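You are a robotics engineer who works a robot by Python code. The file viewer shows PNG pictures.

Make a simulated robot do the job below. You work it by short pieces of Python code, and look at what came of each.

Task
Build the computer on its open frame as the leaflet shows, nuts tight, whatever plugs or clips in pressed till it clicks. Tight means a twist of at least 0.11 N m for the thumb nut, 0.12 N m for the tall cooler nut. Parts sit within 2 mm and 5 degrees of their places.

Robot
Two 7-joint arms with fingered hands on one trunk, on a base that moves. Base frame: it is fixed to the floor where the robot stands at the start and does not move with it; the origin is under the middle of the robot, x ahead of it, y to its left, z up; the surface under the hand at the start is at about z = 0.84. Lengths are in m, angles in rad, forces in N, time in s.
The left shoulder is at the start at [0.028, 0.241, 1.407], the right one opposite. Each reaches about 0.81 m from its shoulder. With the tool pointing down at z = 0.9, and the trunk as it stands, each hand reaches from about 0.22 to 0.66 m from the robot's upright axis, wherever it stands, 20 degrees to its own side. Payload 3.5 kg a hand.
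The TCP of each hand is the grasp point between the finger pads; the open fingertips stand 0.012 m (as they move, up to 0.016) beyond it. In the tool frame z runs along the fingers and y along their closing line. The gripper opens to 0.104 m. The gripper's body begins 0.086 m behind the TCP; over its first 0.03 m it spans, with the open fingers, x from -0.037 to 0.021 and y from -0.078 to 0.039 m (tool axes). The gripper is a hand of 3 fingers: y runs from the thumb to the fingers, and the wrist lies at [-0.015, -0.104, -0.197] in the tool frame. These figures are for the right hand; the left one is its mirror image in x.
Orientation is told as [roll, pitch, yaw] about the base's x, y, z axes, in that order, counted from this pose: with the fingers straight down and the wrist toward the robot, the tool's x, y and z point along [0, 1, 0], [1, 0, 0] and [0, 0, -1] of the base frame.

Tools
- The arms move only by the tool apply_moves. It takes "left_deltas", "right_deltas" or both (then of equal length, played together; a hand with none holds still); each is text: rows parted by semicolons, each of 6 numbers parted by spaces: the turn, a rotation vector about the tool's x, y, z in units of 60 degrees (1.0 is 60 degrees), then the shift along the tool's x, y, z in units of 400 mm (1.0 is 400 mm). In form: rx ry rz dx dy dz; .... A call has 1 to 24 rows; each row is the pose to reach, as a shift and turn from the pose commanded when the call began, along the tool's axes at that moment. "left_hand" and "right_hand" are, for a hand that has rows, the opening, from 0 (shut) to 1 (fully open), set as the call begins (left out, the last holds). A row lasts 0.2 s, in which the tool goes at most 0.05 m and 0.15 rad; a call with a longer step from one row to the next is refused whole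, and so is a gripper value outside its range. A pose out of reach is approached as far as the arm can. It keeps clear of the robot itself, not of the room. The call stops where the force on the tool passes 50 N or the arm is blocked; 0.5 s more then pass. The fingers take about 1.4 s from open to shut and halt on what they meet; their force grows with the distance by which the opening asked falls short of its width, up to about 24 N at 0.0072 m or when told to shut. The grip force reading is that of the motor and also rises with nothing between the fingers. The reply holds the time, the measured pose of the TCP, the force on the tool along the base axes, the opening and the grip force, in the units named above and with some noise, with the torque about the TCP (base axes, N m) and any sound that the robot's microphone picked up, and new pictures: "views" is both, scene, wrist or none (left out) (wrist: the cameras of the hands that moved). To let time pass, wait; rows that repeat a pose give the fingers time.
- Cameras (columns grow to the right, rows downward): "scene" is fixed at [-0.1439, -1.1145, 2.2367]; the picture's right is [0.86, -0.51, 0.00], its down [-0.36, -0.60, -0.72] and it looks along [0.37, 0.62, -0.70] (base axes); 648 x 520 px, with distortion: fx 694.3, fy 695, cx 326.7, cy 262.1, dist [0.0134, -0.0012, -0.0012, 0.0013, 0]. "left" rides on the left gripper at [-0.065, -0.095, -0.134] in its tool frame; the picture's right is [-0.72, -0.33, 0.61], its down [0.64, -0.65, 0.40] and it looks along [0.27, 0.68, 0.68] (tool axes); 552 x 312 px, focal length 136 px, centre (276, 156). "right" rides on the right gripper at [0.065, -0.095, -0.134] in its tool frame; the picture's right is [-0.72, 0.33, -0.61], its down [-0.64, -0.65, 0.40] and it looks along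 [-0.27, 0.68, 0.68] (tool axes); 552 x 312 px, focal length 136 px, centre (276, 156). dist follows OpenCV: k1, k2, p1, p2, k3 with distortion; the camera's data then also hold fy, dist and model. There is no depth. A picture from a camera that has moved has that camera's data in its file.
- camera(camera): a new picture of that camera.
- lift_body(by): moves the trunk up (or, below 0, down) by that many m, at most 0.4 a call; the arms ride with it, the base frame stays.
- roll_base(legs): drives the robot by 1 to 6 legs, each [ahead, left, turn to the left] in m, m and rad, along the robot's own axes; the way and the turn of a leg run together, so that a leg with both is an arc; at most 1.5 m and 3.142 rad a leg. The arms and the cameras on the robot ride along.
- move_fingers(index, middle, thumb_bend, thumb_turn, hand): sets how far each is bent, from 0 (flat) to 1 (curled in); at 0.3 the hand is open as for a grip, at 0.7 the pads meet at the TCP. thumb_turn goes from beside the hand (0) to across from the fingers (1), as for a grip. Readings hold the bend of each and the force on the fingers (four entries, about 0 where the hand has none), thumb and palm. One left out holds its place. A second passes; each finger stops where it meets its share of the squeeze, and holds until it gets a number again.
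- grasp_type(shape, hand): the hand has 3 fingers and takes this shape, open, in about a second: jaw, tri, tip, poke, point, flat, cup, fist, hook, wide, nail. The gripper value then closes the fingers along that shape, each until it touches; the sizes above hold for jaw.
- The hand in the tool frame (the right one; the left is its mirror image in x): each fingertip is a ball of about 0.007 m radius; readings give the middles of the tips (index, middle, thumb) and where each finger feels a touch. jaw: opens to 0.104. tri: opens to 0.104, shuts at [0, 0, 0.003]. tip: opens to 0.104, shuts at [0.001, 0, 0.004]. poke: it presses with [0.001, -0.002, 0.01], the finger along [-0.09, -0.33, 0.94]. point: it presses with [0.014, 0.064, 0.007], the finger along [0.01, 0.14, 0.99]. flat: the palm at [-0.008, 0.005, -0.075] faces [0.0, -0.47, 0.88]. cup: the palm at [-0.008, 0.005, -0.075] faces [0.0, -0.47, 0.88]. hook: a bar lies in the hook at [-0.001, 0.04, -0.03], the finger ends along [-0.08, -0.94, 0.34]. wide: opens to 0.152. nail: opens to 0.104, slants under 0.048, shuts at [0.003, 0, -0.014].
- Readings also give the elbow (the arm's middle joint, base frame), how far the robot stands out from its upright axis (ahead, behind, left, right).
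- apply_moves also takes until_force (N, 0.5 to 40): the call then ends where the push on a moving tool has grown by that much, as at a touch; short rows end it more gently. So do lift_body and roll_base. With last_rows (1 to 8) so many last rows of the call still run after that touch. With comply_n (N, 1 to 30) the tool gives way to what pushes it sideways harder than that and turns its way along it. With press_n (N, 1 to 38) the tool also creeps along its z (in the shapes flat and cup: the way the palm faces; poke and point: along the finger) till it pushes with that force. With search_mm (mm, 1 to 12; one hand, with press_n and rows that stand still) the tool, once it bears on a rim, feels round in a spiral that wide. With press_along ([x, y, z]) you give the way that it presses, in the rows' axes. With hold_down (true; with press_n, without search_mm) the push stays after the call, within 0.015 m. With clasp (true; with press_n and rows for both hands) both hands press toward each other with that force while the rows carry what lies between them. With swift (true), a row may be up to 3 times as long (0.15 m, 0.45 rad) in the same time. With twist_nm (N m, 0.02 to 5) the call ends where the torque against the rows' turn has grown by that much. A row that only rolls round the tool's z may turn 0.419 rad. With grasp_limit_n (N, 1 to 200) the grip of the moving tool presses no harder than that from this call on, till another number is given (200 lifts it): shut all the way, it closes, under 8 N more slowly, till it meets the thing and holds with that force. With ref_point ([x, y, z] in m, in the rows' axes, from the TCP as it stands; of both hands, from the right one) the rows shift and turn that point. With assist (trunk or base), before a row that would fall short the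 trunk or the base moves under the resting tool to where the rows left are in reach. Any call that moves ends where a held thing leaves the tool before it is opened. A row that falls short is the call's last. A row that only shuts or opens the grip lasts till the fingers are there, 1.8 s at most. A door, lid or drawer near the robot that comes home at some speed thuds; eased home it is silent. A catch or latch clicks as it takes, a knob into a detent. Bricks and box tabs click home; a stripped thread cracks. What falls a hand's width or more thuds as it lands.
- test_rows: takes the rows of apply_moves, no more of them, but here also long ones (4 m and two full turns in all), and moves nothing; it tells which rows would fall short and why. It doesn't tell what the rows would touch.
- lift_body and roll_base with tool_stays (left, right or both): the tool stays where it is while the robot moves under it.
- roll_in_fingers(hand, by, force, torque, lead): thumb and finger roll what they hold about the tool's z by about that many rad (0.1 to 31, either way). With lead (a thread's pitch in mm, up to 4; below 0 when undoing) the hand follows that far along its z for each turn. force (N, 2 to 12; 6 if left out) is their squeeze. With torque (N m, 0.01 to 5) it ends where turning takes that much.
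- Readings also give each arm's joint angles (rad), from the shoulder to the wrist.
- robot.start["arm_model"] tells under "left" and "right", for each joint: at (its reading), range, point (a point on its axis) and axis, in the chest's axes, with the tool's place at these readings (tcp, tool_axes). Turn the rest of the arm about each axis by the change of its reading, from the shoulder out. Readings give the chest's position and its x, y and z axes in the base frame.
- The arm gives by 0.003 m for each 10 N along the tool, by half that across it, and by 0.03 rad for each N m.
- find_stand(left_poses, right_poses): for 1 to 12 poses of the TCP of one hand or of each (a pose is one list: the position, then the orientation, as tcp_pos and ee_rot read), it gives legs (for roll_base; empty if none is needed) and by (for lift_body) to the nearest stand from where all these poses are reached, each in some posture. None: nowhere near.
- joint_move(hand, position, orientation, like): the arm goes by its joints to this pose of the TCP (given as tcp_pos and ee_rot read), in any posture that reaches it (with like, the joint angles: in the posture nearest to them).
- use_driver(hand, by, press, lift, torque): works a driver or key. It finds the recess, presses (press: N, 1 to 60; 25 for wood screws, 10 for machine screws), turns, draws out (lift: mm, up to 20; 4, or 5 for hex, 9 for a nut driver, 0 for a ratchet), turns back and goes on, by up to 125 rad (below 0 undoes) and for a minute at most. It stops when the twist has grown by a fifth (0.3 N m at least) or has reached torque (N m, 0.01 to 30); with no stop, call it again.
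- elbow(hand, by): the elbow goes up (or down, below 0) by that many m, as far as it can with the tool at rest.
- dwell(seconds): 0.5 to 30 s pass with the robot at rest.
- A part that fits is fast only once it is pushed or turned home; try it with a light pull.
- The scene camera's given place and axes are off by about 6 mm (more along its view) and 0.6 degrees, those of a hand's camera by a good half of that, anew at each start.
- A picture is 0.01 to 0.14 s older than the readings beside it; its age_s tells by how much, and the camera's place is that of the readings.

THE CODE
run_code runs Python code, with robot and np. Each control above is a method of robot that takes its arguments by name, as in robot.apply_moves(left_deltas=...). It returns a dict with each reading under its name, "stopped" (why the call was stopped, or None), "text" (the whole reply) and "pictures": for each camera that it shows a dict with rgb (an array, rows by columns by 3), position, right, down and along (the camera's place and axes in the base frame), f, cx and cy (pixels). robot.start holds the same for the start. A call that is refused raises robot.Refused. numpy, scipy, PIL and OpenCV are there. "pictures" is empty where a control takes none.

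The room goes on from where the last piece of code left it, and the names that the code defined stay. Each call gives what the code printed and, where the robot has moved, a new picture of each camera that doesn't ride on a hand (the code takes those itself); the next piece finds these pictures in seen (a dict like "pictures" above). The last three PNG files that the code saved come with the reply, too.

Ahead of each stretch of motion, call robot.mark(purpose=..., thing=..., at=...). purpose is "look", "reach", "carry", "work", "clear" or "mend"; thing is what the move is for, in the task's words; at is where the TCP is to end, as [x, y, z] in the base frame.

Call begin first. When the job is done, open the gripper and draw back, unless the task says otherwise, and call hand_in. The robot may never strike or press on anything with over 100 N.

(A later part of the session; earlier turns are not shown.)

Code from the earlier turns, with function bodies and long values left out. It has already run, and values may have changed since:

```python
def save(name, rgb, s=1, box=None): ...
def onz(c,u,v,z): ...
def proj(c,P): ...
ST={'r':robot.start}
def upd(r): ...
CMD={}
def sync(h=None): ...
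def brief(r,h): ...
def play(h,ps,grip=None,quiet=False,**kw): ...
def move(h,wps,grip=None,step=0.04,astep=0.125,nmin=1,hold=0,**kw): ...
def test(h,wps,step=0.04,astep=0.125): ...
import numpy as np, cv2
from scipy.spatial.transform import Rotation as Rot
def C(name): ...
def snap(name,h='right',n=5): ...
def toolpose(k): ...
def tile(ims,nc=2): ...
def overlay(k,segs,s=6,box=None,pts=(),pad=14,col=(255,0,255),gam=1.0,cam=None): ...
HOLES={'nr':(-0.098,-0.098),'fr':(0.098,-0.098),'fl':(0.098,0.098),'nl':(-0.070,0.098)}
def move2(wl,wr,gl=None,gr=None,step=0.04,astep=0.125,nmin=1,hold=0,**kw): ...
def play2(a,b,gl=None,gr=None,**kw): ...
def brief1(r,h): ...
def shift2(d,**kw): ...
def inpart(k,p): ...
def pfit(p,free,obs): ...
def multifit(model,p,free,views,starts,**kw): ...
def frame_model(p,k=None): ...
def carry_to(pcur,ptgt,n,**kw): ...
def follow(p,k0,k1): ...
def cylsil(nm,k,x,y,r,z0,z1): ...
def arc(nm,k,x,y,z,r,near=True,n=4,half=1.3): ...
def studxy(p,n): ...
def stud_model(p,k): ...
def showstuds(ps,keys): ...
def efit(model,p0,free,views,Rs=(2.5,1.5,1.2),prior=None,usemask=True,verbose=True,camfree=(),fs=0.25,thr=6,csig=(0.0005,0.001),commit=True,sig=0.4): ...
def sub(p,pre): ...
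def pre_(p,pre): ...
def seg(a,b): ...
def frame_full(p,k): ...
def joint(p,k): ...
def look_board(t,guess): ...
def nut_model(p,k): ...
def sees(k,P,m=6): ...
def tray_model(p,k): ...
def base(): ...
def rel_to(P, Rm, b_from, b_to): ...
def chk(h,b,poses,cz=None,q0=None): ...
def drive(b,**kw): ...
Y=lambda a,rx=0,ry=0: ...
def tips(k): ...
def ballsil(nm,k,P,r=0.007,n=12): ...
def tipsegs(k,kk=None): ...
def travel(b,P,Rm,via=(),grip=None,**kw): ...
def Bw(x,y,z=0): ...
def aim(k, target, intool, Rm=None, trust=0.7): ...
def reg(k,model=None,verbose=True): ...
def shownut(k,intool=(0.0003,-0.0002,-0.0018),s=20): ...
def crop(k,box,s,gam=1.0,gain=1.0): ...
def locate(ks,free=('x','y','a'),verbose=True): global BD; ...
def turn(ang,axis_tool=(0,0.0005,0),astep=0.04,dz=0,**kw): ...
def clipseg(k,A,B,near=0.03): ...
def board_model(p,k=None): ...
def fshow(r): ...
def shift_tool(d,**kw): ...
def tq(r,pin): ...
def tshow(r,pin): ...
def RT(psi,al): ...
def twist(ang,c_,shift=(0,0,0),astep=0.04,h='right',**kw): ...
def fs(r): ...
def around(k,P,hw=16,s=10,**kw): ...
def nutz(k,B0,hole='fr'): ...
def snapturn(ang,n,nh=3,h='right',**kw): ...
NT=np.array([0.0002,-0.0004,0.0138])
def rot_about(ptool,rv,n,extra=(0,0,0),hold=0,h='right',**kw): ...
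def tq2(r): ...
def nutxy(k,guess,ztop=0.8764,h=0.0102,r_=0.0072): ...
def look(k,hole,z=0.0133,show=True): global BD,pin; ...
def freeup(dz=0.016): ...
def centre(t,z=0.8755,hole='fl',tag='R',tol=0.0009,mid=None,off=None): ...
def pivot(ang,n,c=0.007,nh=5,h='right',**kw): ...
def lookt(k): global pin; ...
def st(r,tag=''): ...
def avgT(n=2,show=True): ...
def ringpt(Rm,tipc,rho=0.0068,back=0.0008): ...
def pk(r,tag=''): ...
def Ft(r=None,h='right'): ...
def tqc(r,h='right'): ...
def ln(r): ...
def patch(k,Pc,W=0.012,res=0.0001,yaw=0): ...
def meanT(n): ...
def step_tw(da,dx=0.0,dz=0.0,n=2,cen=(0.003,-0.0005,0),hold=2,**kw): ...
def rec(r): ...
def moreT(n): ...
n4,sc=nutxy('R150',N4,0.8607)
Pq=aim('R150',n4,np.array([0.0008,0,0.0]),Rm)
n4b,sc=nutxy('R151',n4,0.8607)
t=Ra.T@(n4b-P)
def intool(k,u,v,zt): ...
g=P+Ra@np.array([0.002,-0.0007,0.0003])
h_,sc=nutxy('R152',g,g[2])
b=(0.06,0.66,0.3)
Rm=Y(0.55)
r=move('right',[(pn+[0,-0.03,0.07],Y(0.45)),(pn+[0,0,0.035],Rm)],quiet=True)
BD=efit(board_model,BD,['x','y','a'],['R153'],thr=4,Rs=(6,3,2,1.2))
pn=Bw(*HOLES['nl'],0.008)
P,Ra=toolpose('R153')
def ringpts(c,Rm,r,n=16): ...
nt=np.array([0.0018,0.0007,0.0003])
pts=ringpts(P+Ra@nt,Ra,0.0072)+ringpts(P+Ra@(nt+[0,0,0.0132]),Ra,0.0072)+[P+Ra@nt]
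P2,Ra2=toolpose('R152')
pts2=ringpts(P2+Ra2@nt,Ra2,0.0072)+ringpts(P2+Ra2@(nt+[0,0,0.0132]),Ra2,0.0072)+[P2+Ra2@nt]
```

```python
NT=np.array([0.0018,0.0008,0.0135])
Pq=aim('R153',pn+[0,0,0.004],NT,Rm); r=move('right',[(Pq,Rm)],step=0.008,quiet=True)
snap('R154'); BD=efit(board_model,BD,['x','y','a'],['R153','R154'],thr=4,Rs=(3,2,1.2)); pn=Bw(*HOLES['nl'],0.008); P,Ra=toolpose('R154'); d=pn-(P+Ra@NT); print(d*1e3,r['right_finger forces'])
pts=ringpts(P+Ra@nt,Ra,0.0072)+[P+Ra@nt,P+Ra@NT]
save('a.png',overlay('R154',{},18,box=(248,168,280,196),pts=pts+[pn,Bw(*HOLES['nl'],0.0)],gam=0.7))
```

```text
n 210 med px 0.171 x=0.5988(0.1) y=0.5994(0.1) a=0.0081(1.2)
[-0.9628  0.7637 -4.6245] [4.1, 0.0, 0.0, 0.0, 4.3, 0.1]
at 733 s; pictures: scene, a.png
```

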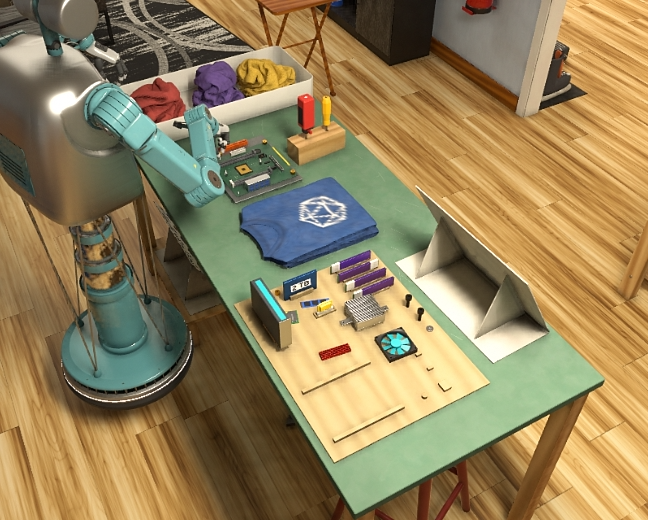

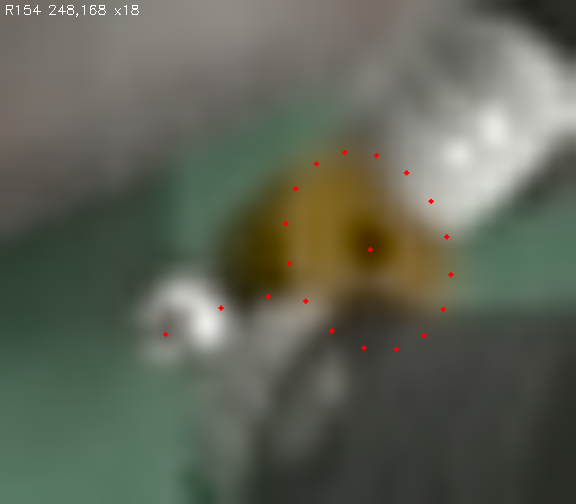

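```python
P,Rm=CMD['right']; Pq=P+np.r_[d[:2],0]
r=move('right',[(Pq-[0,0,0.002],Rm),(Pq-[0,0,0.012],Rm)],step=0.002,quiet=True,until_force=2.2); pin=Bw(*HOLES['nl'],0.0133); rec(r); print(r['right_tcp_pos'],CMD['right'][0])
snap('R155'); P,Ra=toolpose('R155'); print(P,(pn-(P+Ra@NT))*1e3)
pts=ringpts(P+Ra@nt,Ra,0.0072)+[P+Ra@nt,P+Ra@NT]
save('a.png',overlay('R155',{},18,box=(248,168,280,196),pts=pts+[pn,Bw(*HOLES['nl'],0.0)],gam=0.7))
```

```text
yaw 0.550 gap 25.0 N 4.2 6.2 Fx -0.9 Fy -1.8 Fz -0.4 T 0.01 | tipx 0.3 1.3 tipz 3.8 2.9| touch-tip i (1.6 -4.7 0.3) t (-0.1 6.1 0.1) tgap 14.2| nut 0.5 1.3 4.0 stopped in row 6 (right hand): the force
[0.5271, 0.6957, 0.8806] [0.5271 0.6957 0.8806]
[0.5282 0.6953 0.8809] [-0.0298 -0.4463  3.891 ]
at 734 s; pictures: scene, a.png
```

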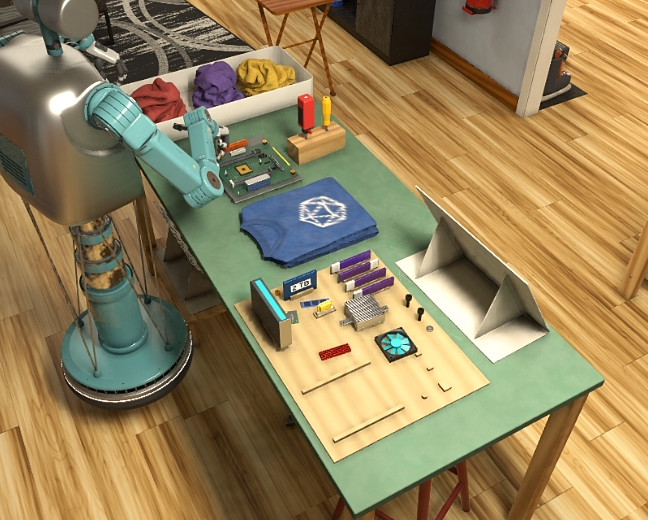

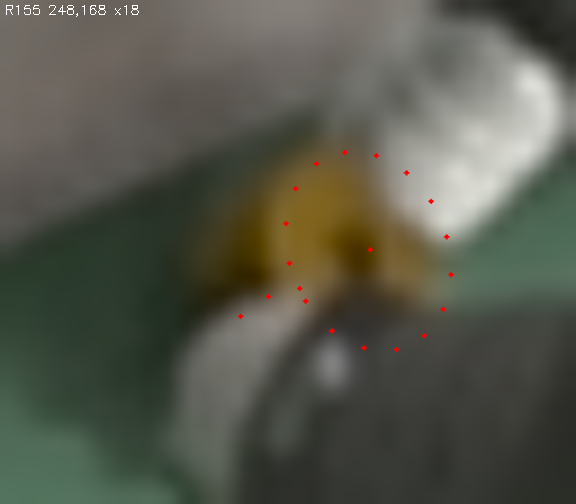

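```python
P,Rm=CMD['right']
robot.mark(purpose='work',thing='thumb nut',at=[0.527,0.697,0.877])
r=play('right',[(P,Rm)]*1,grip=0.17,quiet=True); print(r['right_gripper_width'],r['right_finger forces'])
snap('R156'); P,Ra=toolpose('R156'); g=Bw(*HOLES['nl'],0.0170); h_,sc=nutxy('R156',g,g[2]); t=Ra.T@(h_-P); print(t*1e3,sc,Ra.T@(g-P)*1e3)
save('a.png',overlay('R156',{},18,box=(248,168,280,196),pts=ringpts(h_,Ra,0.0072)+[h_],gam=0.7))
```

```text
0.0164 [0.0, 0.1, 0.1, 0.0, 0.0, 0.0]
[ 2.0505 -0.5583  1.4206] 89.35481994014347 [0.4612 0.646  1.4222]
at 736 s; pictures: scene, a.png
```

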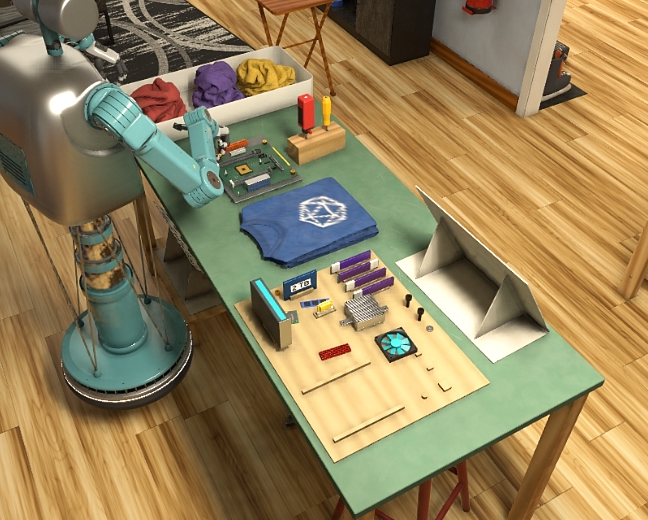

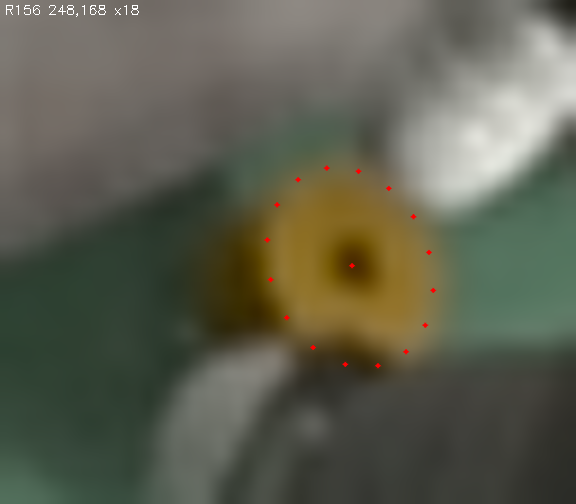

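```python
r=shift_tool([0.0004,0.0006,0.0048],step=0.003,quiet=True); print(r['right_tcp_pos'])
r=upd(robot.roll_in_fingers(hand='right',by=20,force=7,lead=0.2)); brief(r,'right')
sync(); t=look('R157','nl')
```

```text
[0.5286, 0.6958, 0.8765]
t 794.0 stop: None | P [0.5279 0.6976 0.8753] rpy [ 0.002 -0.003  0.549] F [0.2, 0.3, -0.3] T [0.03, -0.01, 0.01] w 0.0165 gf 0.0 [0.0, 0.0, 0.0, 0.0, 0.0, 0.0]
    left_mean force : [-0.07, -0.25, -0.08]
    right_mean force : [-0.89, -1.39, 0.16]
    fingers rolled : 20.054
    strokes : 28
R157 board [0.5982 0.6005 0.0072] by board [ 0.9 -0.1 -1.6] by hole [ 1.4 -0.8 -1.6] (94) TCP [0.528  0.6972 0.875 ] err [ 0.1 -0.4 -0.3]
at 794 s; pictures: scene, a.png
```

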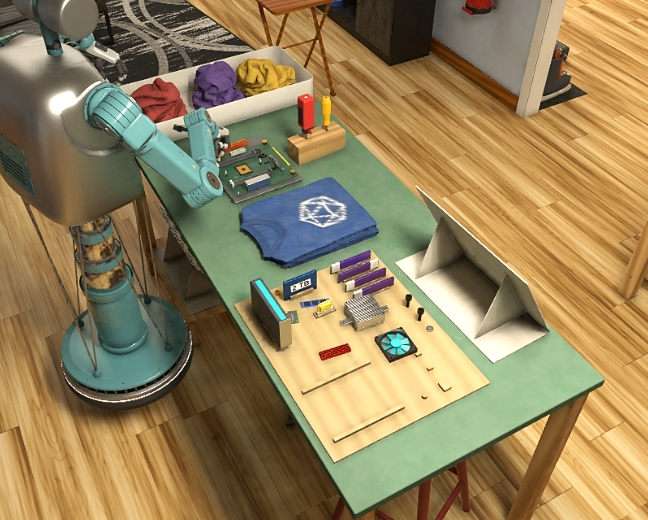

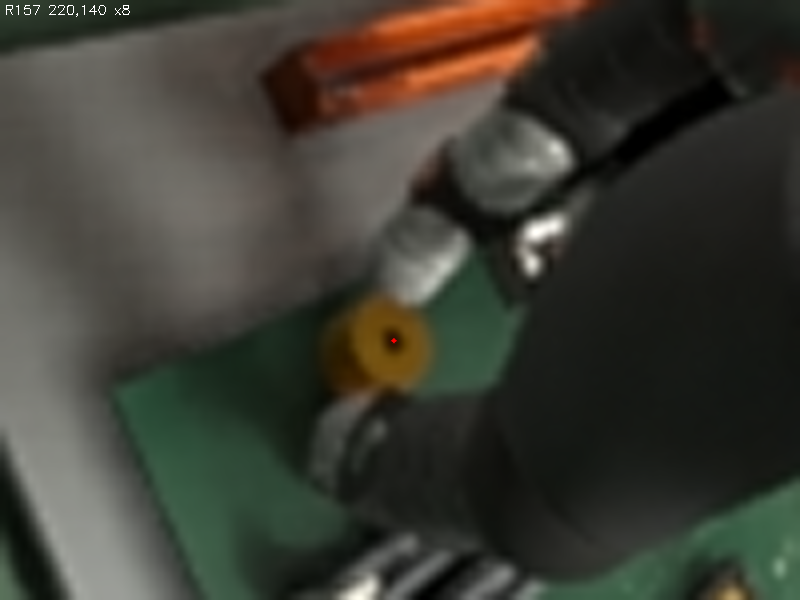

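```python
P,Rm=CMD['right']
r=move('right',[(P+Rm@np.array([0.0003,0,0]),Y(0.43))],astep=0.035,grip=0.18,quiet=True)
t=look('R158','nl',show=False)
```

```text
R158 board [0.5992 0.5992 0.0066] by board [-0.4 -0.1 -0.8] by hole [ 0.4 -1.1 -0.8] (108) TCP [0.5285 0.6971 0.8758] err [ 0.7 -0.7  0.5]
at 795 s; pictures: scene
```

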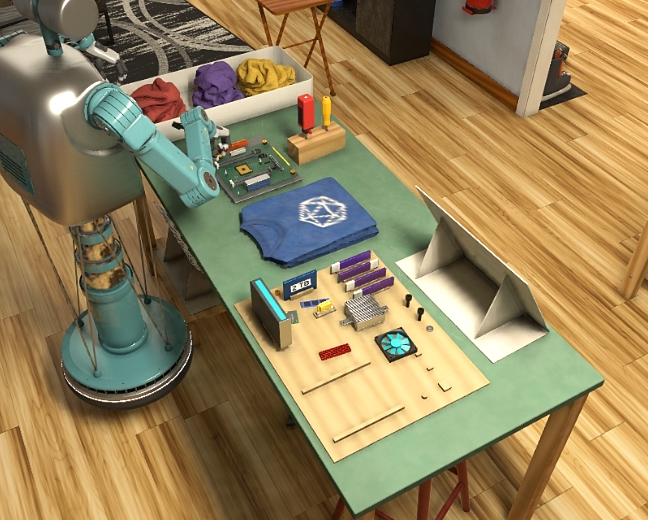

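```python
def hold_sq(lim,n=4):
    P,Rm=CMD['right']; r=play('right',[(P,Rm)]*n,grip=0.0,quiet=True,grasp_limit_n=lim); return rec(r)
def turn(da,n,d=(0,0,0),cen=(0.0007,-0.001,0),hold=2):
    r=rot_about(cen,[0,0,-da],n,extra=CMD['right'][1]@np.array(d),hold=hold); return rec(r)
F,n,tp=hold_sq(13,6)
if abs(F[0])<2.5 and ST['r']['right_finger forces'][0]>8:
    F,n,tp=turn(0.15,5,(0,0,0.0004)); moreT(1)
```

```text
yaw 0.429 gap 22.8 N 11.4 12.1 Fx -0.1 Fy -0.3 Fz -0.1 T -0.02 | tipx 1.9 0.4 tipz 3.7 3.4| touch-tip i (-0.4 -4.1 0.8) t (-0.5 4.7 -0.1) tgap 14.1| nut 0.4 0.1 -1.2 
yaw 0.282 gap 23.0 N 11.9 12.1 Fx -0.3 Fy -1.1 Fz -0.2 T 0.04 | tipx 1.9 0.7 tipz 3.7 1.4| touch-tip i (-0.1 -4.0 0.4) t (-0.6 4.6 0.2) tgap 14.5| nut 0.9 0.1 -1.1 
yaw 0.282 gap 23.0 N 11.9 12.1 Fx -0.5 Fy -0.6 Fz -0.1 T 0.02 | tipx 1.9 0.7 tipz 3.7 1.4| touch-tip i (0.2 -4.2 0.3) t (-0.6 5.0 0.1) tgap 13.9| nut 0.9 0.1 -1.1 
     T [0.04, 0.02] mean 0.030
at 799 s; pictures: scene
```

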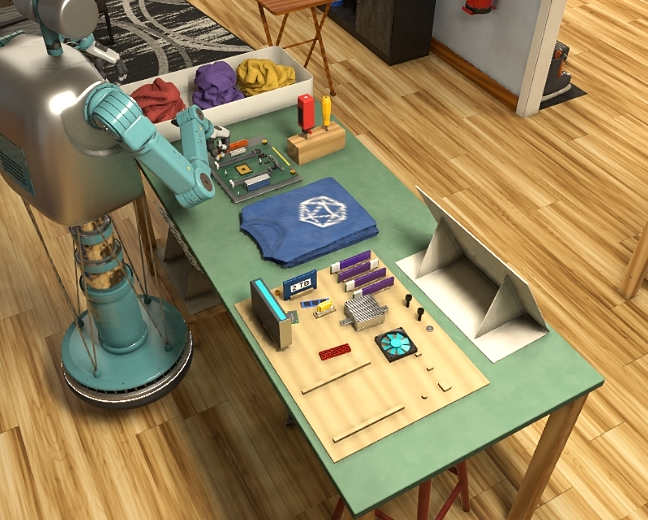

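```python
F,n,tp=hold_sq(19,3)
F,n,tp=turn(0.2,6,(0,0,0.0004)); moreT(1); print([v for k,v in ST['r'].items() if 'allow' in k],ST['r']['right_joint angles'])
```

```text
yaw 0.284 gap 23.5 N 15.8 16.4 Fx -0.5 Fy -0.4 Fz -0.1 T 0.05 | tipx 0.6 0.7 tipz 4.2 2.8| touch-tip i (0.6 -4.2 -0.2) t (-0.4 5.6 -0.6) tgap 13.7| nut 0.9 0.3 -1.0 
yaw 0.083 gap 23.3 N 19.7 18.1 Fx -0.4 Fy 0.0 Fz -2.6 T 0.11 | tipx 0.6 -0.3 tipz 4.2 2.7| touch-tip i (0.3 -2.5 -0.9) t (0.9 5.3 0.7) tgap 15.5| nut 0.8 0.3 -1.3 
yaw 0.083 gap 23.3 N 19.6 17.9 Fx -0.0 Fy -0.1 Fz -2.4 T 0.03 | tipx 0.6 -0.3 tipz 4.2 2.7| touch-tip i (0.4 -2.9 -0.4) t (-0.4 5.5 0.2) tgap 15.0| nut 0.8 0.3 -1.3 
     T [0.11, 0.03] mean 0.070
[] [0.459, 0.264, -0.84, 1.831, -0.098, -1.566, 1.051]
at 802 s; pictures: scene
```

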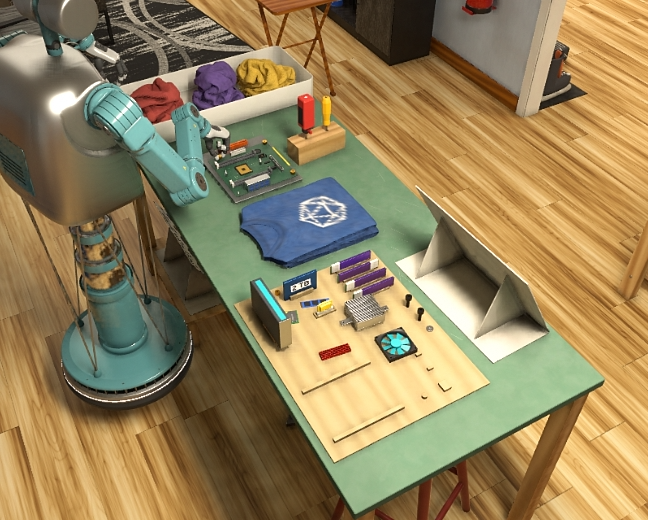

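```python
F,n,tp=hold_sq(200,3)
F,n,tp=turn(0.16,5,(0.0002,0,0)); moreT(2); print(ST['r']['right_joint angles'])
```

```text
yaw 0.082 gap 22.0 N 22.9 21.8 Fx -0.3 Fy -0.2 Fz -2.6 T 0.02 | tipx 0.6 0.2 tipz 4.2 3.3| touch-tip i (1.2 -2.9 -0.2) t (0.2 4.1 -0.7) tgap 15.1| nut 1.2 0.5 -1.3 
yaw -0.074 gap 22.0 N 23.5 22.7 Fx 0.2 Fy -0.3 Fz -1.4 T 0.10 | tipx 0.4 0.2 tipz 2.8 3.3| touch-tip i (0.6 -3.9 0.8) t (0.2 4.3 0.2) tgap 13.8| nut 1.3 0.2 -1.3 
yaw -0.074 gap 22.0 N 23.8 22.7 Fx -0.5 Fy 0.3 Fz -2.4 T 0.05 | tipx 0.4 0.2 tipz 2.8 3.3| touch-tip i (0.7 -3.4 1.5) t (0.3 3.6 -0.4) tgap 15.0| nut 1.2 0.2 -1.4 
     T [0.1, 0.06, 0.05] mean 0.070
[0.454, 0.197, -0.827, 1.789, -0.187, -1.656, 1.15]
at 805 s; pictures: scene
```

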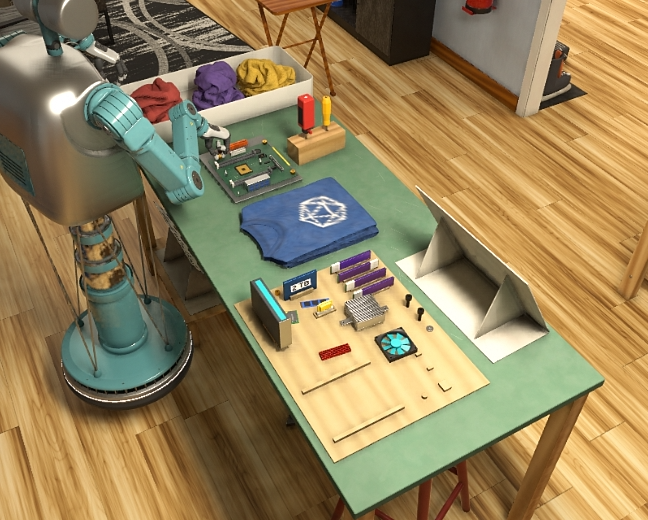

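```python
P,Rm=CMD['right']; print(test('right',[(P,Y(-0.38)),(P,Y(-0.6))]))
F,n,tp=turn(0.3,8,(0.0002,0,0)); moreT(2); print(ST['r']['right_joint angles'])
```

```text
every row is in reach
right fingertips at the last pose, as now bent (base frame): [[0.536, 0.692, 0.871], [0.521, 0.691, 0.933], [0.518, 0.703, 0.871]]
yaw -0.375 gap 22.8 N 23.3 23.3 Fx -0.2 Fy 0.7 Fz -0.0 T 0.06 | tipx 1.1 0.2 tipz 4.2 3.3| touch-tip i (0.5 -4.3 0.0) t (-1.1 3.7 -0.7) tgap 15.0| nut 1.0 0.3 -2.0 
yaw -0.375 gap 22.8 N 23.5 23.2 Fx 0.4 Fy 0.4 Fz -0.4 T 0.07 | tipx 1.1 0.2 tipz 4.2 3.3| touch-tip i (-0.1 -4.8 0.2) t (0.6 3.7 -0.2) tgap 14.3| nut 1.1 0.4 -2.0 
     T [0.06, 0.09, 0.07] mean 0.073
[0.471, 0.079, -0.805, 1.682, -0.311, -1.812, 1.346]
at 809 s; pictures: scene
```

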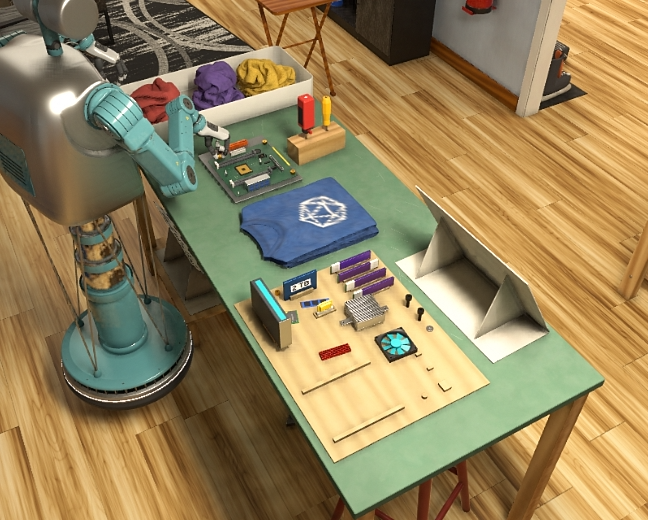

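```python
F,n,tp=turn(0.24,6,(0.0,0,0)); moreT(1); print(ST['r']['right_joint angles'])
P,Rm=CMD['right']; print(test('right',[(P,Y(-0.8))]))
```

```text
yaw -0.612 gap 20.9 N 26.0 25.0 Fx -0.5 Fy -0.3 Fz -3.3 T 0.11 | tipx 2.1 0.0 tipz 4.0 2.0| touch-tip i (-1.4 -1.8 0.1) t (0.3 3.7 0.0) tgap 15.4| nut 0.8 0.2 -2.2 
yaw -0.612 gap 20.9 N 26.0 25.0 Fx -1.0 Fy -0.6 Fz -2.8 T 0.10 | tipx 2.1 0.0 tipz 4.0 2.0| touch-tip i (-0.9 -2.1 -0.2) t (-0.5 3.9 -0.1) tgap 15.0| nut 0.8 0.2 -2.2 
     T [0.11, 0.1] mean 0.105
[0.485, -0.021, -0.759, 1.574, -0.403, -1.906, 1.497]
every row is in reach
right fingertips at the last pose, as now bent (base frame): [[0.535, 0.69, 0.87], [0.52, 0.692, 0.933], [0.518, 0.704, 0.872]]
at 811 s; pictures: scene
```

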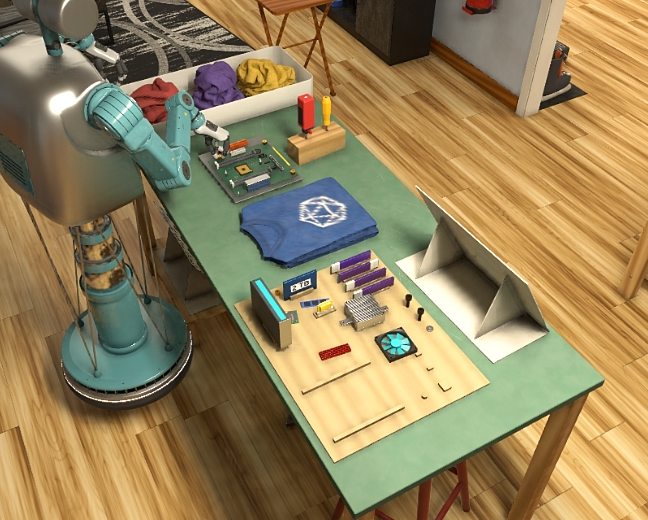

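```python
F,n,tp=turn(0.2,6,(0.0,0,0)); moreT(2); print(ST['r']['right_joint angles'])
P,Rm=CMD['right']; print(test('right',[(P,Y(-1.0))]))
```

```text
yaw -0.811 gap 21.3 N 28.5 26.2 Fx -0.3 Fy 0.1 Fz -2.5 T 0.22 | tipx 2.1 -0.1 tipz 4.0 1.9| touch-tip i (-1.2 -2.3 -0.1) t (1.6 3.7 -0.1) tgap 15.3| nut 2.0 -0.5 -2.7 
yaw -0.811 gap 21.3 N 28.6 26.2 Fx 0.0 Fy -0.1 Fz -2.7 T 0.17 | tipx 2.1 -0.1 tipz 4.0 1.9| touch-tip i (-1.2 -2.8 0.2) t (1.6 3.9 -0.1) tgap 14.6| nut 2.0 -0.5 -2.7 
     T [0.22, 0.17, 0.17] mean 0.187
[0.565, -0.037, -0.808, 1.475, -0.326, -2.016, 1.716]
every row is in reach
right fingertips at the last pose, as now bent (base frame): [[0.534, 0.689, 0.87], [0.519, 0.694, 0.933], [0.52, 0.706, 0.872]]
at 814 s; pictures: scene
```

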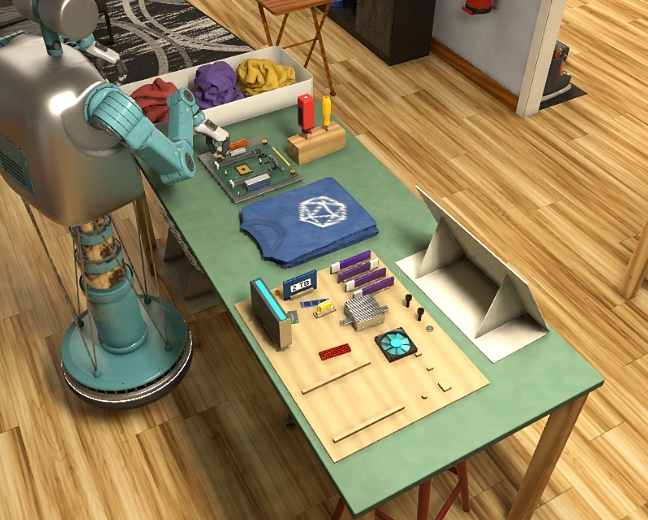

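```python
P,Rm=CMD['right']
robot.mark(purpose='clear',thing='thumb nut',at=[0.527,0.69,0.93])
r=play('right',[(P,Rm)]*2,grip=0.2,quiet=True); print(r['right_gripper_width'],r['right_finger forces'],r['right_ft_torque'],r['right_wrist_force'])
r=move('right',[(P+[0,0,0.03],Rm),(np.array([0.50,0.58,0.99]),Y(0.2))],step=0.03,quiet=True); print(r['stopped'])
N1=np.array([0.4116,0.0675,0.8607])
def lean(psi,al):
    R0=Y(psi); return Rot.from_rotvec(-al*R0[:,1]).as_matrix()@R0
R1=lean(0.1,0.25); print(R1.round(2))
for b in [(0.04,0.3,0.0),(0.04,0.35,0.1),(0.03,0.42,0.1),(0.03,0.25,0.1)]:
    print(b); chk('right',b,[(N1+[0,0.02,0.1],R1),(N1,R1)])
pn=Bw(*HOLES['nr'],0.0133)
for b in [(0.03,0.42,0.1),(0.06,0.48,0.4)]:
    print(b); chk('right',b,[(pn,lean(2.05,0.25)),(pn,Y(2.1)),(pn,Y(1.2))])
```

```text
0.0247 [1.7, 0.0, 0.0, 0.0, 0.0, 0.1] [-0.05, -0.06, 0.0] [-0.5, -0.3, 1.4]
None
[[-0.1   1.    0.02]
 [ 0.96  0.1  -0.25]
 [-0.25  0.   -0.97]]
(0.04, 0.3, 0.0)
   [0.412 0.088 0.961] err 0.0 [ 0.22  0.52 -0.56  2.37  0.03 -1.78  0.5 ] marg 0.15 elb [ 0.14 -0.08  1.02]
   [0.412 0.068 0.861] err 0.0 [ 0.04  0.59 -0.59  2.14 -0.07 -1.39  0.59] marg 0.37 elb [ 0.1  -0.09  1.02]
(0.04, 0.35, 0.1)
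   [0.412 0.088 0.961] err 0.0 [-0.04  0.7  -0.25  2.47  0.15 -1.67  0.51] marg 0.05 elb [ 0.12 -0.07  1.05]
   [0.412 0.068 0.861] err 0.0 [-0.23  0.7  -0.28  2.21  0.01 -1.27  0.56] marg 0.3 elb [ 0.08 -0.08  1.05]
(0.03, 0.42, 0.1)
   [0.412 0.088 0.961] err 0.0 [-0.22  0.7   0.1   2.4   0.33 -1.5   0.31] marg 0.12 elb [ 0.08 -0.02  1.05]
   [0.412 0.068 0.861] err 0.0 [-0.35  0.63  0.04  2.13  0.19 -1.13  0.27] marg 0.38 elb [ 0.04 -0.    1.05]
(0.03, 0.25, 0.1)
   [0.412 0.088 0.961] err 0.0 [ 0.24  0.46 -0.63  2.36 -0.08 -1.88  0.58] marg 0.13 elb [ 0.18 -0.1   1.02]
   [0.412 0.068 0.861] err 0.0 [ 0.06  0.54 -0.66  2.15 -0.16 -1.5   0.7 ] marg 0.36 elb [ 0.13 -0.12  1.02]
(0.03, 0.42, 0.1)
   [0.502 0.501 0.877] err 0.0 [ 0.69 -0.08 -0.52  1.07  0.88 -1.41 -1.55] marg 0.32 elb [0.28 0.24 1.06]
   [0.502 0.501 0.877] err 0.0 [ 1.   -0.23 -0.49  0.45  0.93 -1.46 -1.66] marg 0.17 elb [0.33 0.29 1.14]
   [0.502 0.501 0.877] err 0.0 [ 0.49 -0.22 -0.31  1.3   0.38 -1.33 -0.74] marg 0.18 elb [0.23 0.27 1.03]
(0.06, 0.48, 0.4)
   [0.502 0.501 0.877] err 0.0 [ 0.3   0.42 -0.35  1.74  1.04 -1.41 -1.3 ] marg 0.6 elb [0.32 0.2  1.02]
   [0.502 0.501 0.877] err 0.0 [ 0.48  0.37 -0.4   1.49  1.13 -1.61 -1.26] marg 0.4 elb [0.36 0.24 1.04]
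   [0.502 0.501 0.877] err 0.0 [ 0.14  0.18 -0.15  1.89  0.55 -1.42 -0.54] marg 0.58 elb [0.26 0.25 0.99]
at 817 s; pictures: scene
```

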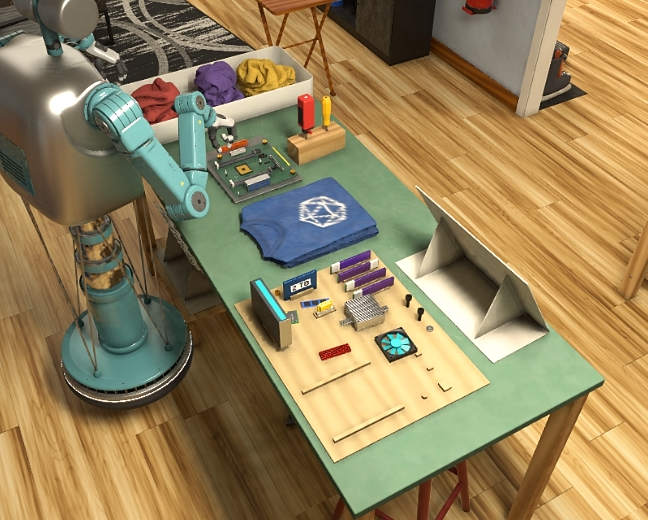

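```python
robot.mark(purpose='reach',thing='thumb nut',at=N1.round(3).tolist())
r=drive((0.02,0.33,0.0))
r=move('right',[(N1+[0,0.022,0.055],R1)],grip=0.22,quiet=True); print(r['stopped'],r['right_gripper_width'],r['right_elbow'])
snap('R159'); P,Ra=toolpose('R159'); n1,sc=nutxy('R159',N1,0.8607); print(n1,sc,Ra.T@(n1-P))
save('a.png',overlay('R159',{},4,box=(150,80,400,290),pts=[n1,N1]))
```

```text
base [0.0193, 0.3271, -0.006] stop None
    right P [0.4115 0.1217 0.99  ] rpy [-0.001  0.002 -0.11 ] F [-0.2, 0.1, 0.2] T [0.01, -0.02, 0.01] w 0.0212 gf 0.0 [0.1, 0.1, 0.1, 0.0, 0.1, 0.1]
None 0.0228 [0.1096, -0.0621, 1.0233]
[0.4118 0.0684 0.8607] 166.23117557350005 [-0.0085 -0.0037  0.0625]
at 820 s; pictures: scene, a.png
```

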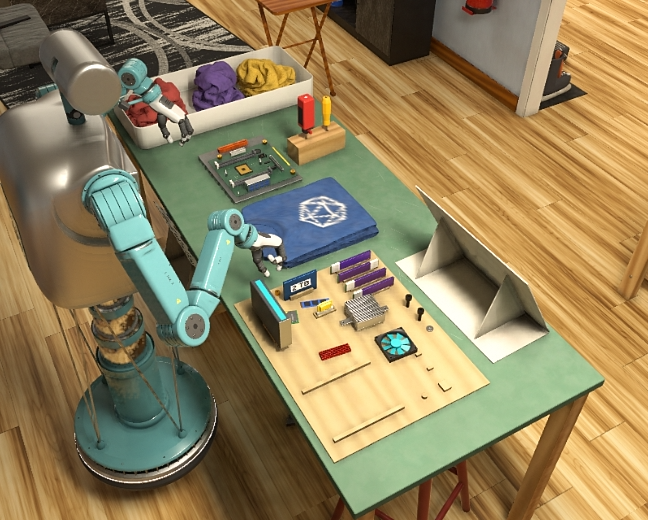

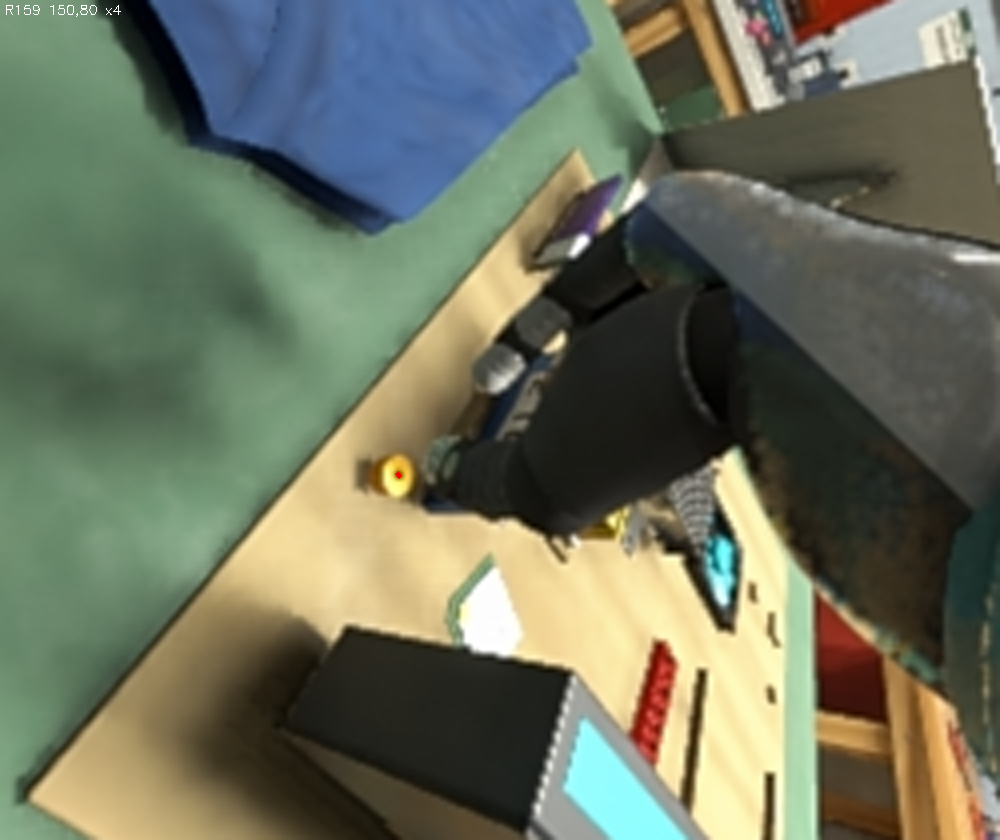

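```python
Pq=aim('R159',n1-[0,0,0.004],np.array([0.0006,0,0.0036]),R1,trust=0.5); print(Pq)
r=move('right',[(Pq+[0,0.005,0.02],R1),(Pq,R1)],step=0.012,quiet=True); print(r['right_finger forces'],r['right_wrist_force'])
snap('R160'); P,Ra=toolpose('R160'); n1b,sc=nutxy('R160',n1,0.8607); t=Ra.T@(n1b-[0,0,0.004]-P); print(n1b,sc,t)
save('a.png',overlay('R160',{},10,box=(230,150,310,215),pts=[n1b]))
```

```text
[0.411  0.0673 0.8586]
[0.4, 0.1, 0.1, 0.0, 0.0, 0.0] [-0.2, -0.3, 0.0]
[0.4112 0.0685 0.8607] 105.42544646763757 [-0.0001 -0.0003  0.0024]
at 822 s; pictures: scene, a.png
```

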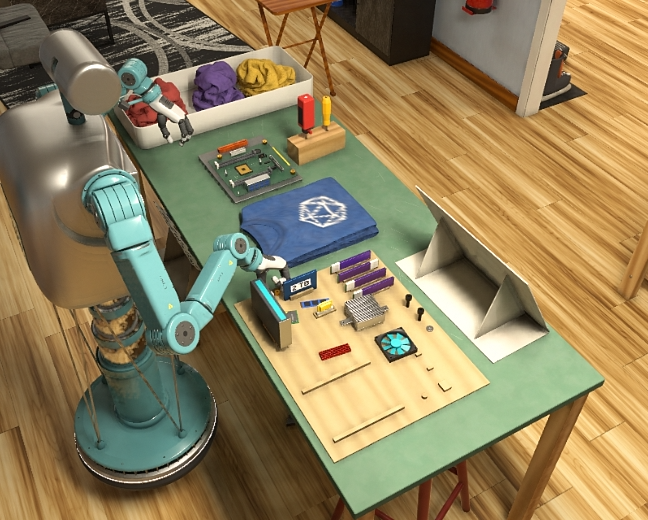

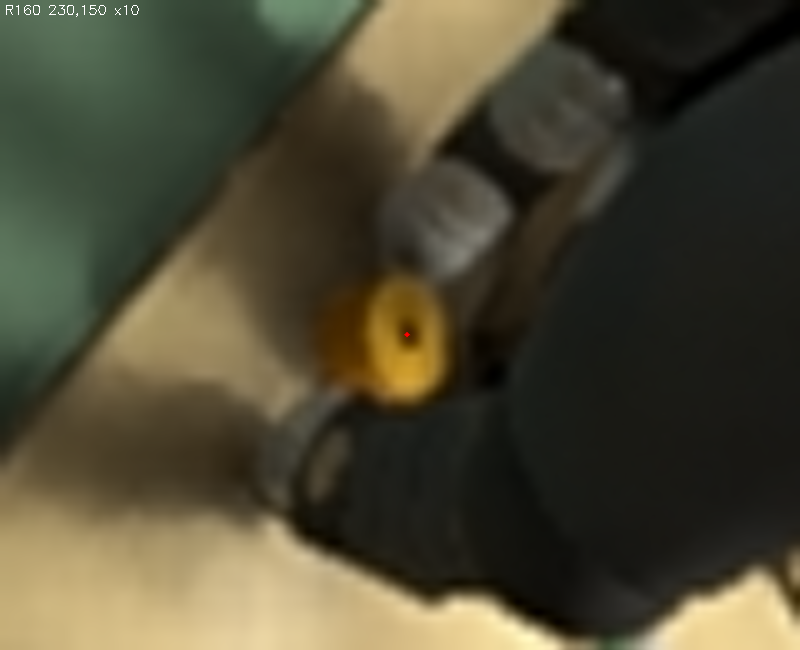

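```python
P,Rm=CMD['right']; r=play('right',[(P,Rm)]*4,grip=0.0,quiet=True,grasp_limit_n=7); pin=n1b; rec(r)
snap('R161'); Pg,Rg=toolpose('R161'); h_,sc=nutxy('R161',n1b,0.8607); ntop=Rg.T@(h_-Pg); nax=Rg.T@np.array([0,0,-1.0]); print(ntop,sc,nax)
if r['right_finger forces'][0]>2:
    robot.mark(purpose='carry',thing='thumb nut',at=[0.502,0.501,0.88])
    r=move('right',[(P+[0,0.008,0.03],Rm),(P+[0.005,0.05,0.08],Rm),(np.array([0.45,0.16,0.96]),lean(0.9,0.25))],step=0.03,quiet=True); print(r['stopped'],r['right_finger forces'],r['right_gripper_width'])
    r=drive((0.06,0.48,0.4))
    pn=Bw(*HOLES['nr'],0.008); R2=lean(2.0,0.25); NT=ntop+nax*0.0132
    r=move('right',[(pn+[0,-0.02,0.07],lean(1.8,0.25)),(pn+[0,0,0.022]-R2@NT,R2)],quiet=True); print(r['stopped'],r['right_finger forces'],r['right_touch'])
    snap('R162'); BD=efit(board_model,BD,['x','y','a'],['R162'],thr=4,Rs=(6,3,2,1.2)); pn=Bw(*HOLES['nr'],0.008); P,Ra=toolpose('R162')
    pts=ringpts(P+Ra@ntop,np.eye(3),0.0072)+ringpts(P+Ra@(ntop+nax*0.0102),np.eye(3),0.0072)+[P+Ra@ntop]
    save('a.png',overlay('R162',board_model(BD),4,box=(150,80,400,290),pts=[pn,Bw(*HOLES['nr'],0.0)]))
    save('b.png',overlay('R162',{},18,box=(240,165,285,200),pts=pts+[pn,Bw(*HOLES['nr'],0.0)],gam=0.7))
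```

```text
yaw 0.101 gap 23.6 N 6.2 6.3 Fx -0.3 Fy 0.1 Fz -0.3 T 0.03 | tipx 1.0 0.2 tipz 4.6 2.6| touch-tip i (-0.1 -4.7 0.0) t (-0.6 5.3 0.2) tgap 13.7| nut -2.2 -0.0 -1.6 
[-0.0015 -0.0017 -0.0015] 63.32810497107543 [0.2443 0.0008 0.9697]
None [6.0, 0.0, 0.0, 0.1, 6.0, 0.0] 0.0085
base [0.0617, 0.4801, 0.395] stop None
    right P [0.5239 0.4979 0.9586] rpy [-0.249 -0.002  1.304] F [0.9, -0.3, 0.2] T [-0.02, -0.02, 0.04] w 0.0085 gf 7.3 [6.1, 0.1, 0.0, 0.1, 6.0, 0.0]
None [5.9, 0.1, 0.0, 0.0, 6.0, 0.1] [[0.0017, 0.0064, 0.0045], None, [-0.0001, -0.0082, 0.0033]]
n 97 med px 0.114 x=0.5990(0.2) y=0.5995(0.1) a=0.0108(1.7)
at 830 s; pictures: scene, a.png, b.png
```

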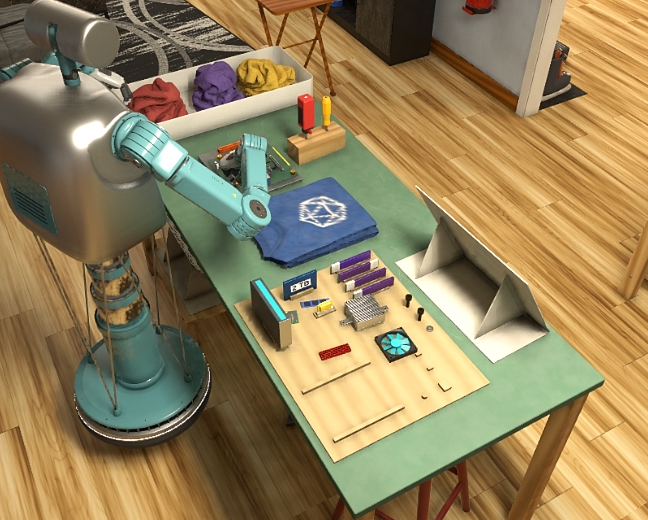

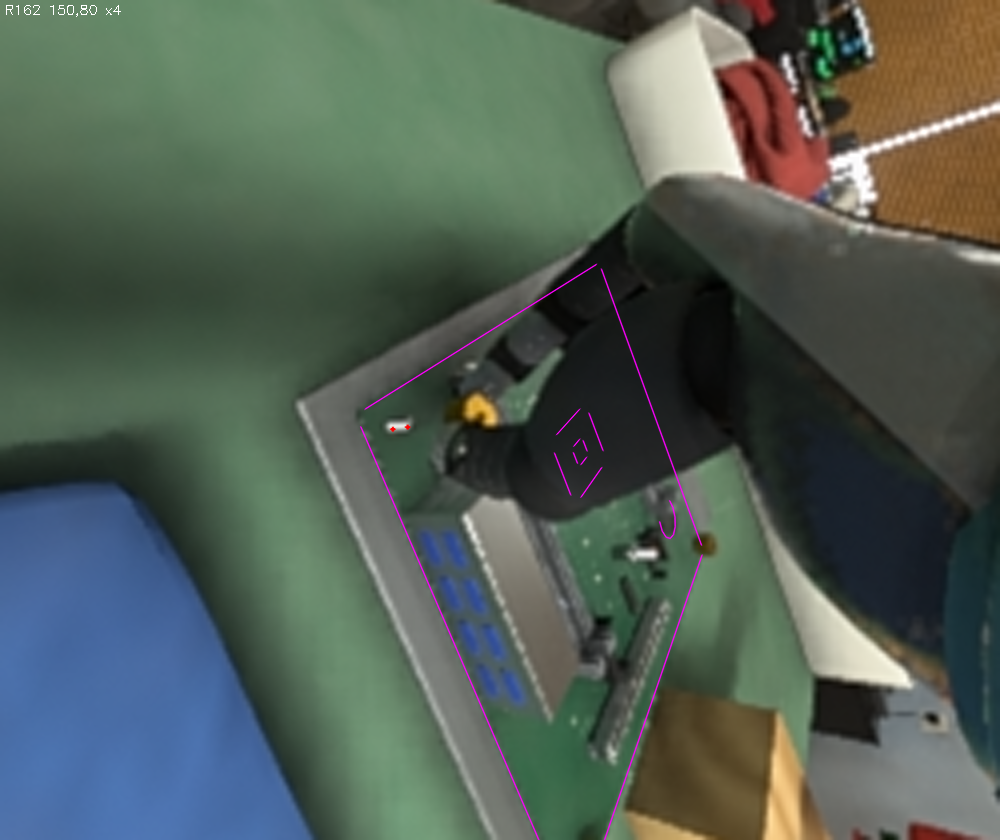

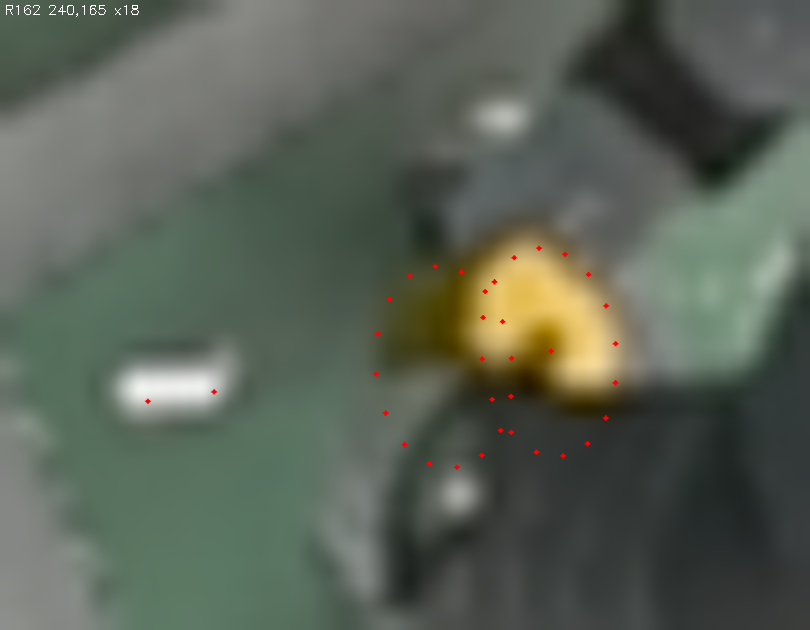

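```python
ntop=np.array([-0.0012,-0.0009,-0.0015]); NT=ntop+nax*0.0132
pm=onz(C('R162'),240+172/18-0.5,165+386/18-0.5,0.8672); print(pm,pn, np.ravel(proj(C('R162'),Bw(*HOLES['nr'],0.004))))
Pq=aim('R162',pn+[0,0,0.004],NT,R2); r=move('right',[(Pq,R2)],step=0.008,quiet=True)
snap('R163'); BD=efit(board_model,BD,['x','y','a'],['R162','R163'],thr=4,Rs=(3,2,1.2)); pn=Bw(*HOLES['nr'],0.008); P,Ra=toolpose('R163'); d=pn-(P+Ra@NT); print(d*1e3,r['right_finger forces'])
pts=ringpts(P+Ra@ntop,np.eye(3),0.0072)+ringpts(P+Ra@(ntop+nax*0.0102),np.eye(3),0.0072)+[P+Ra@ntop,P+Ra@NT]
save('b.png',overlay('R163',{},18,box=(240,165,285,200),pts=pts+[pn,Bw(*HOLES['nr'],0.0)],gam=0.7))
```

```text
[0.5009 0.5001 0.8672] [0.502  0.5004 0.8713] [249.537  186.5349]
n 180 med px 0.185 x=0.5984(0.2) y=0.5992(0.1) a=0.0109(1.6)
[ 0.2546  1.4001 -4.1583] [5.9, 0.0, 0.0, 0.0, 6.0, 0.0]
at 831 s; pictures: scene, b.png
```

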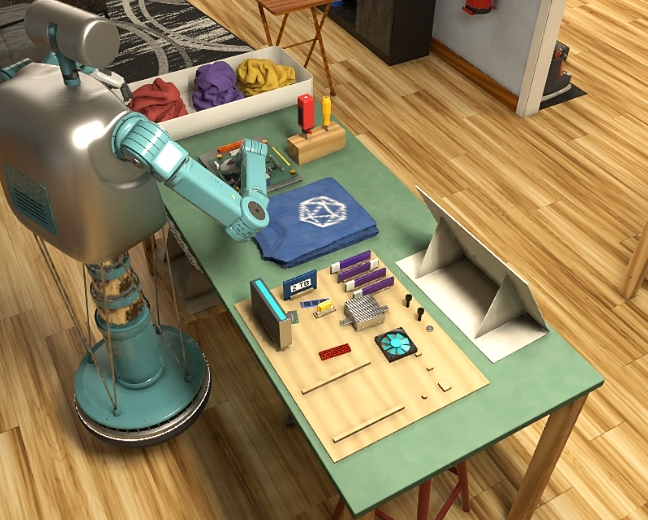

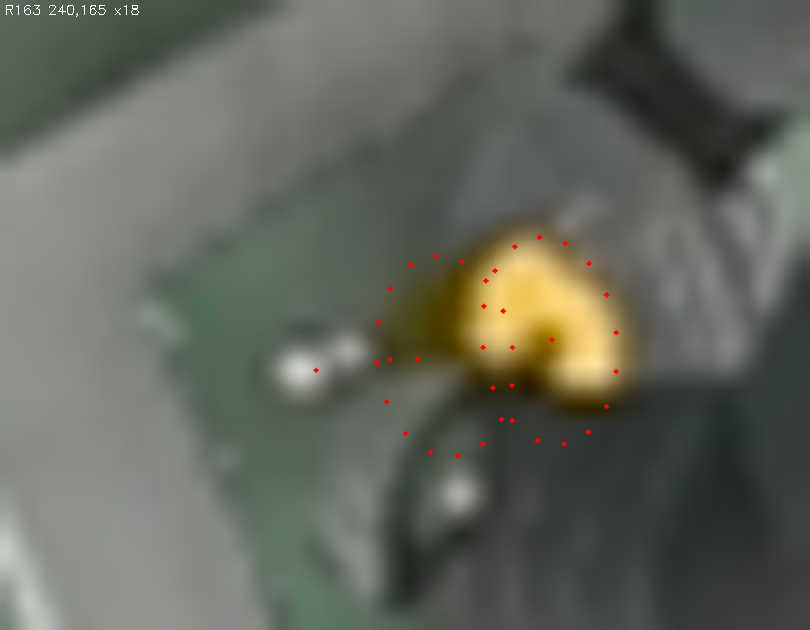

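```python
P,Rm=CMD['right']; Pq=P+np.r_[d[:2],0]+[-0.0006,0,0]
r=move('right',[(Pq-[0,0,0.0015],Rm),(Pq-[0,0,0.012],Rm)],step=0.002,quiet=True,until_force=2.2); pin=Bw(*HOLES['nr'],0.0133); rec(r); print(r['right_tcp_pos'],CMD['right'][0],r['right_wrist_force'])
snap('R164'); P,Ra=toolpose('R164'); print(P,(pn-(P+Ra@NT))*1e3)
pts=ringpts(P+Ra@ntop,np.eye(3),0.0072)+ringpts(P+Ra@(ntop+nax*0.0102),np.eye(3),0.0072)+[P+Ra@ntop,P+Ra@NT]
save('b.png',overlay('R164',{},18,box=(240,165,285,200),pts=pts+[pn,Bw(*HOLES['nr'],0.0)],gam=0.7))
```

```text
yaw 1.997 gap 23.5 N 6.5 6.8 Fx 0.1 Fy -0.2 Fz -0.6 T -0.02 | tipx 1.0 0.4 tipz 4.6 2.8| touch-tip i (0.2 -4.2 0.1) t (-0.1 6.1 0.5) tgap 13.2| nut -0.1 -1.8 6.8 stopped in row 5 (right hand): the force
[0.4992, 0.5011, 0.8831] [0.4992 0.5011 0.8831] [-0.1, -0.3, 0.6]
[0.5    0.5013 0.8833] [ 0.4026 -0.7027 -0.5509]
at 833 s; pictures: scene, b.png
```

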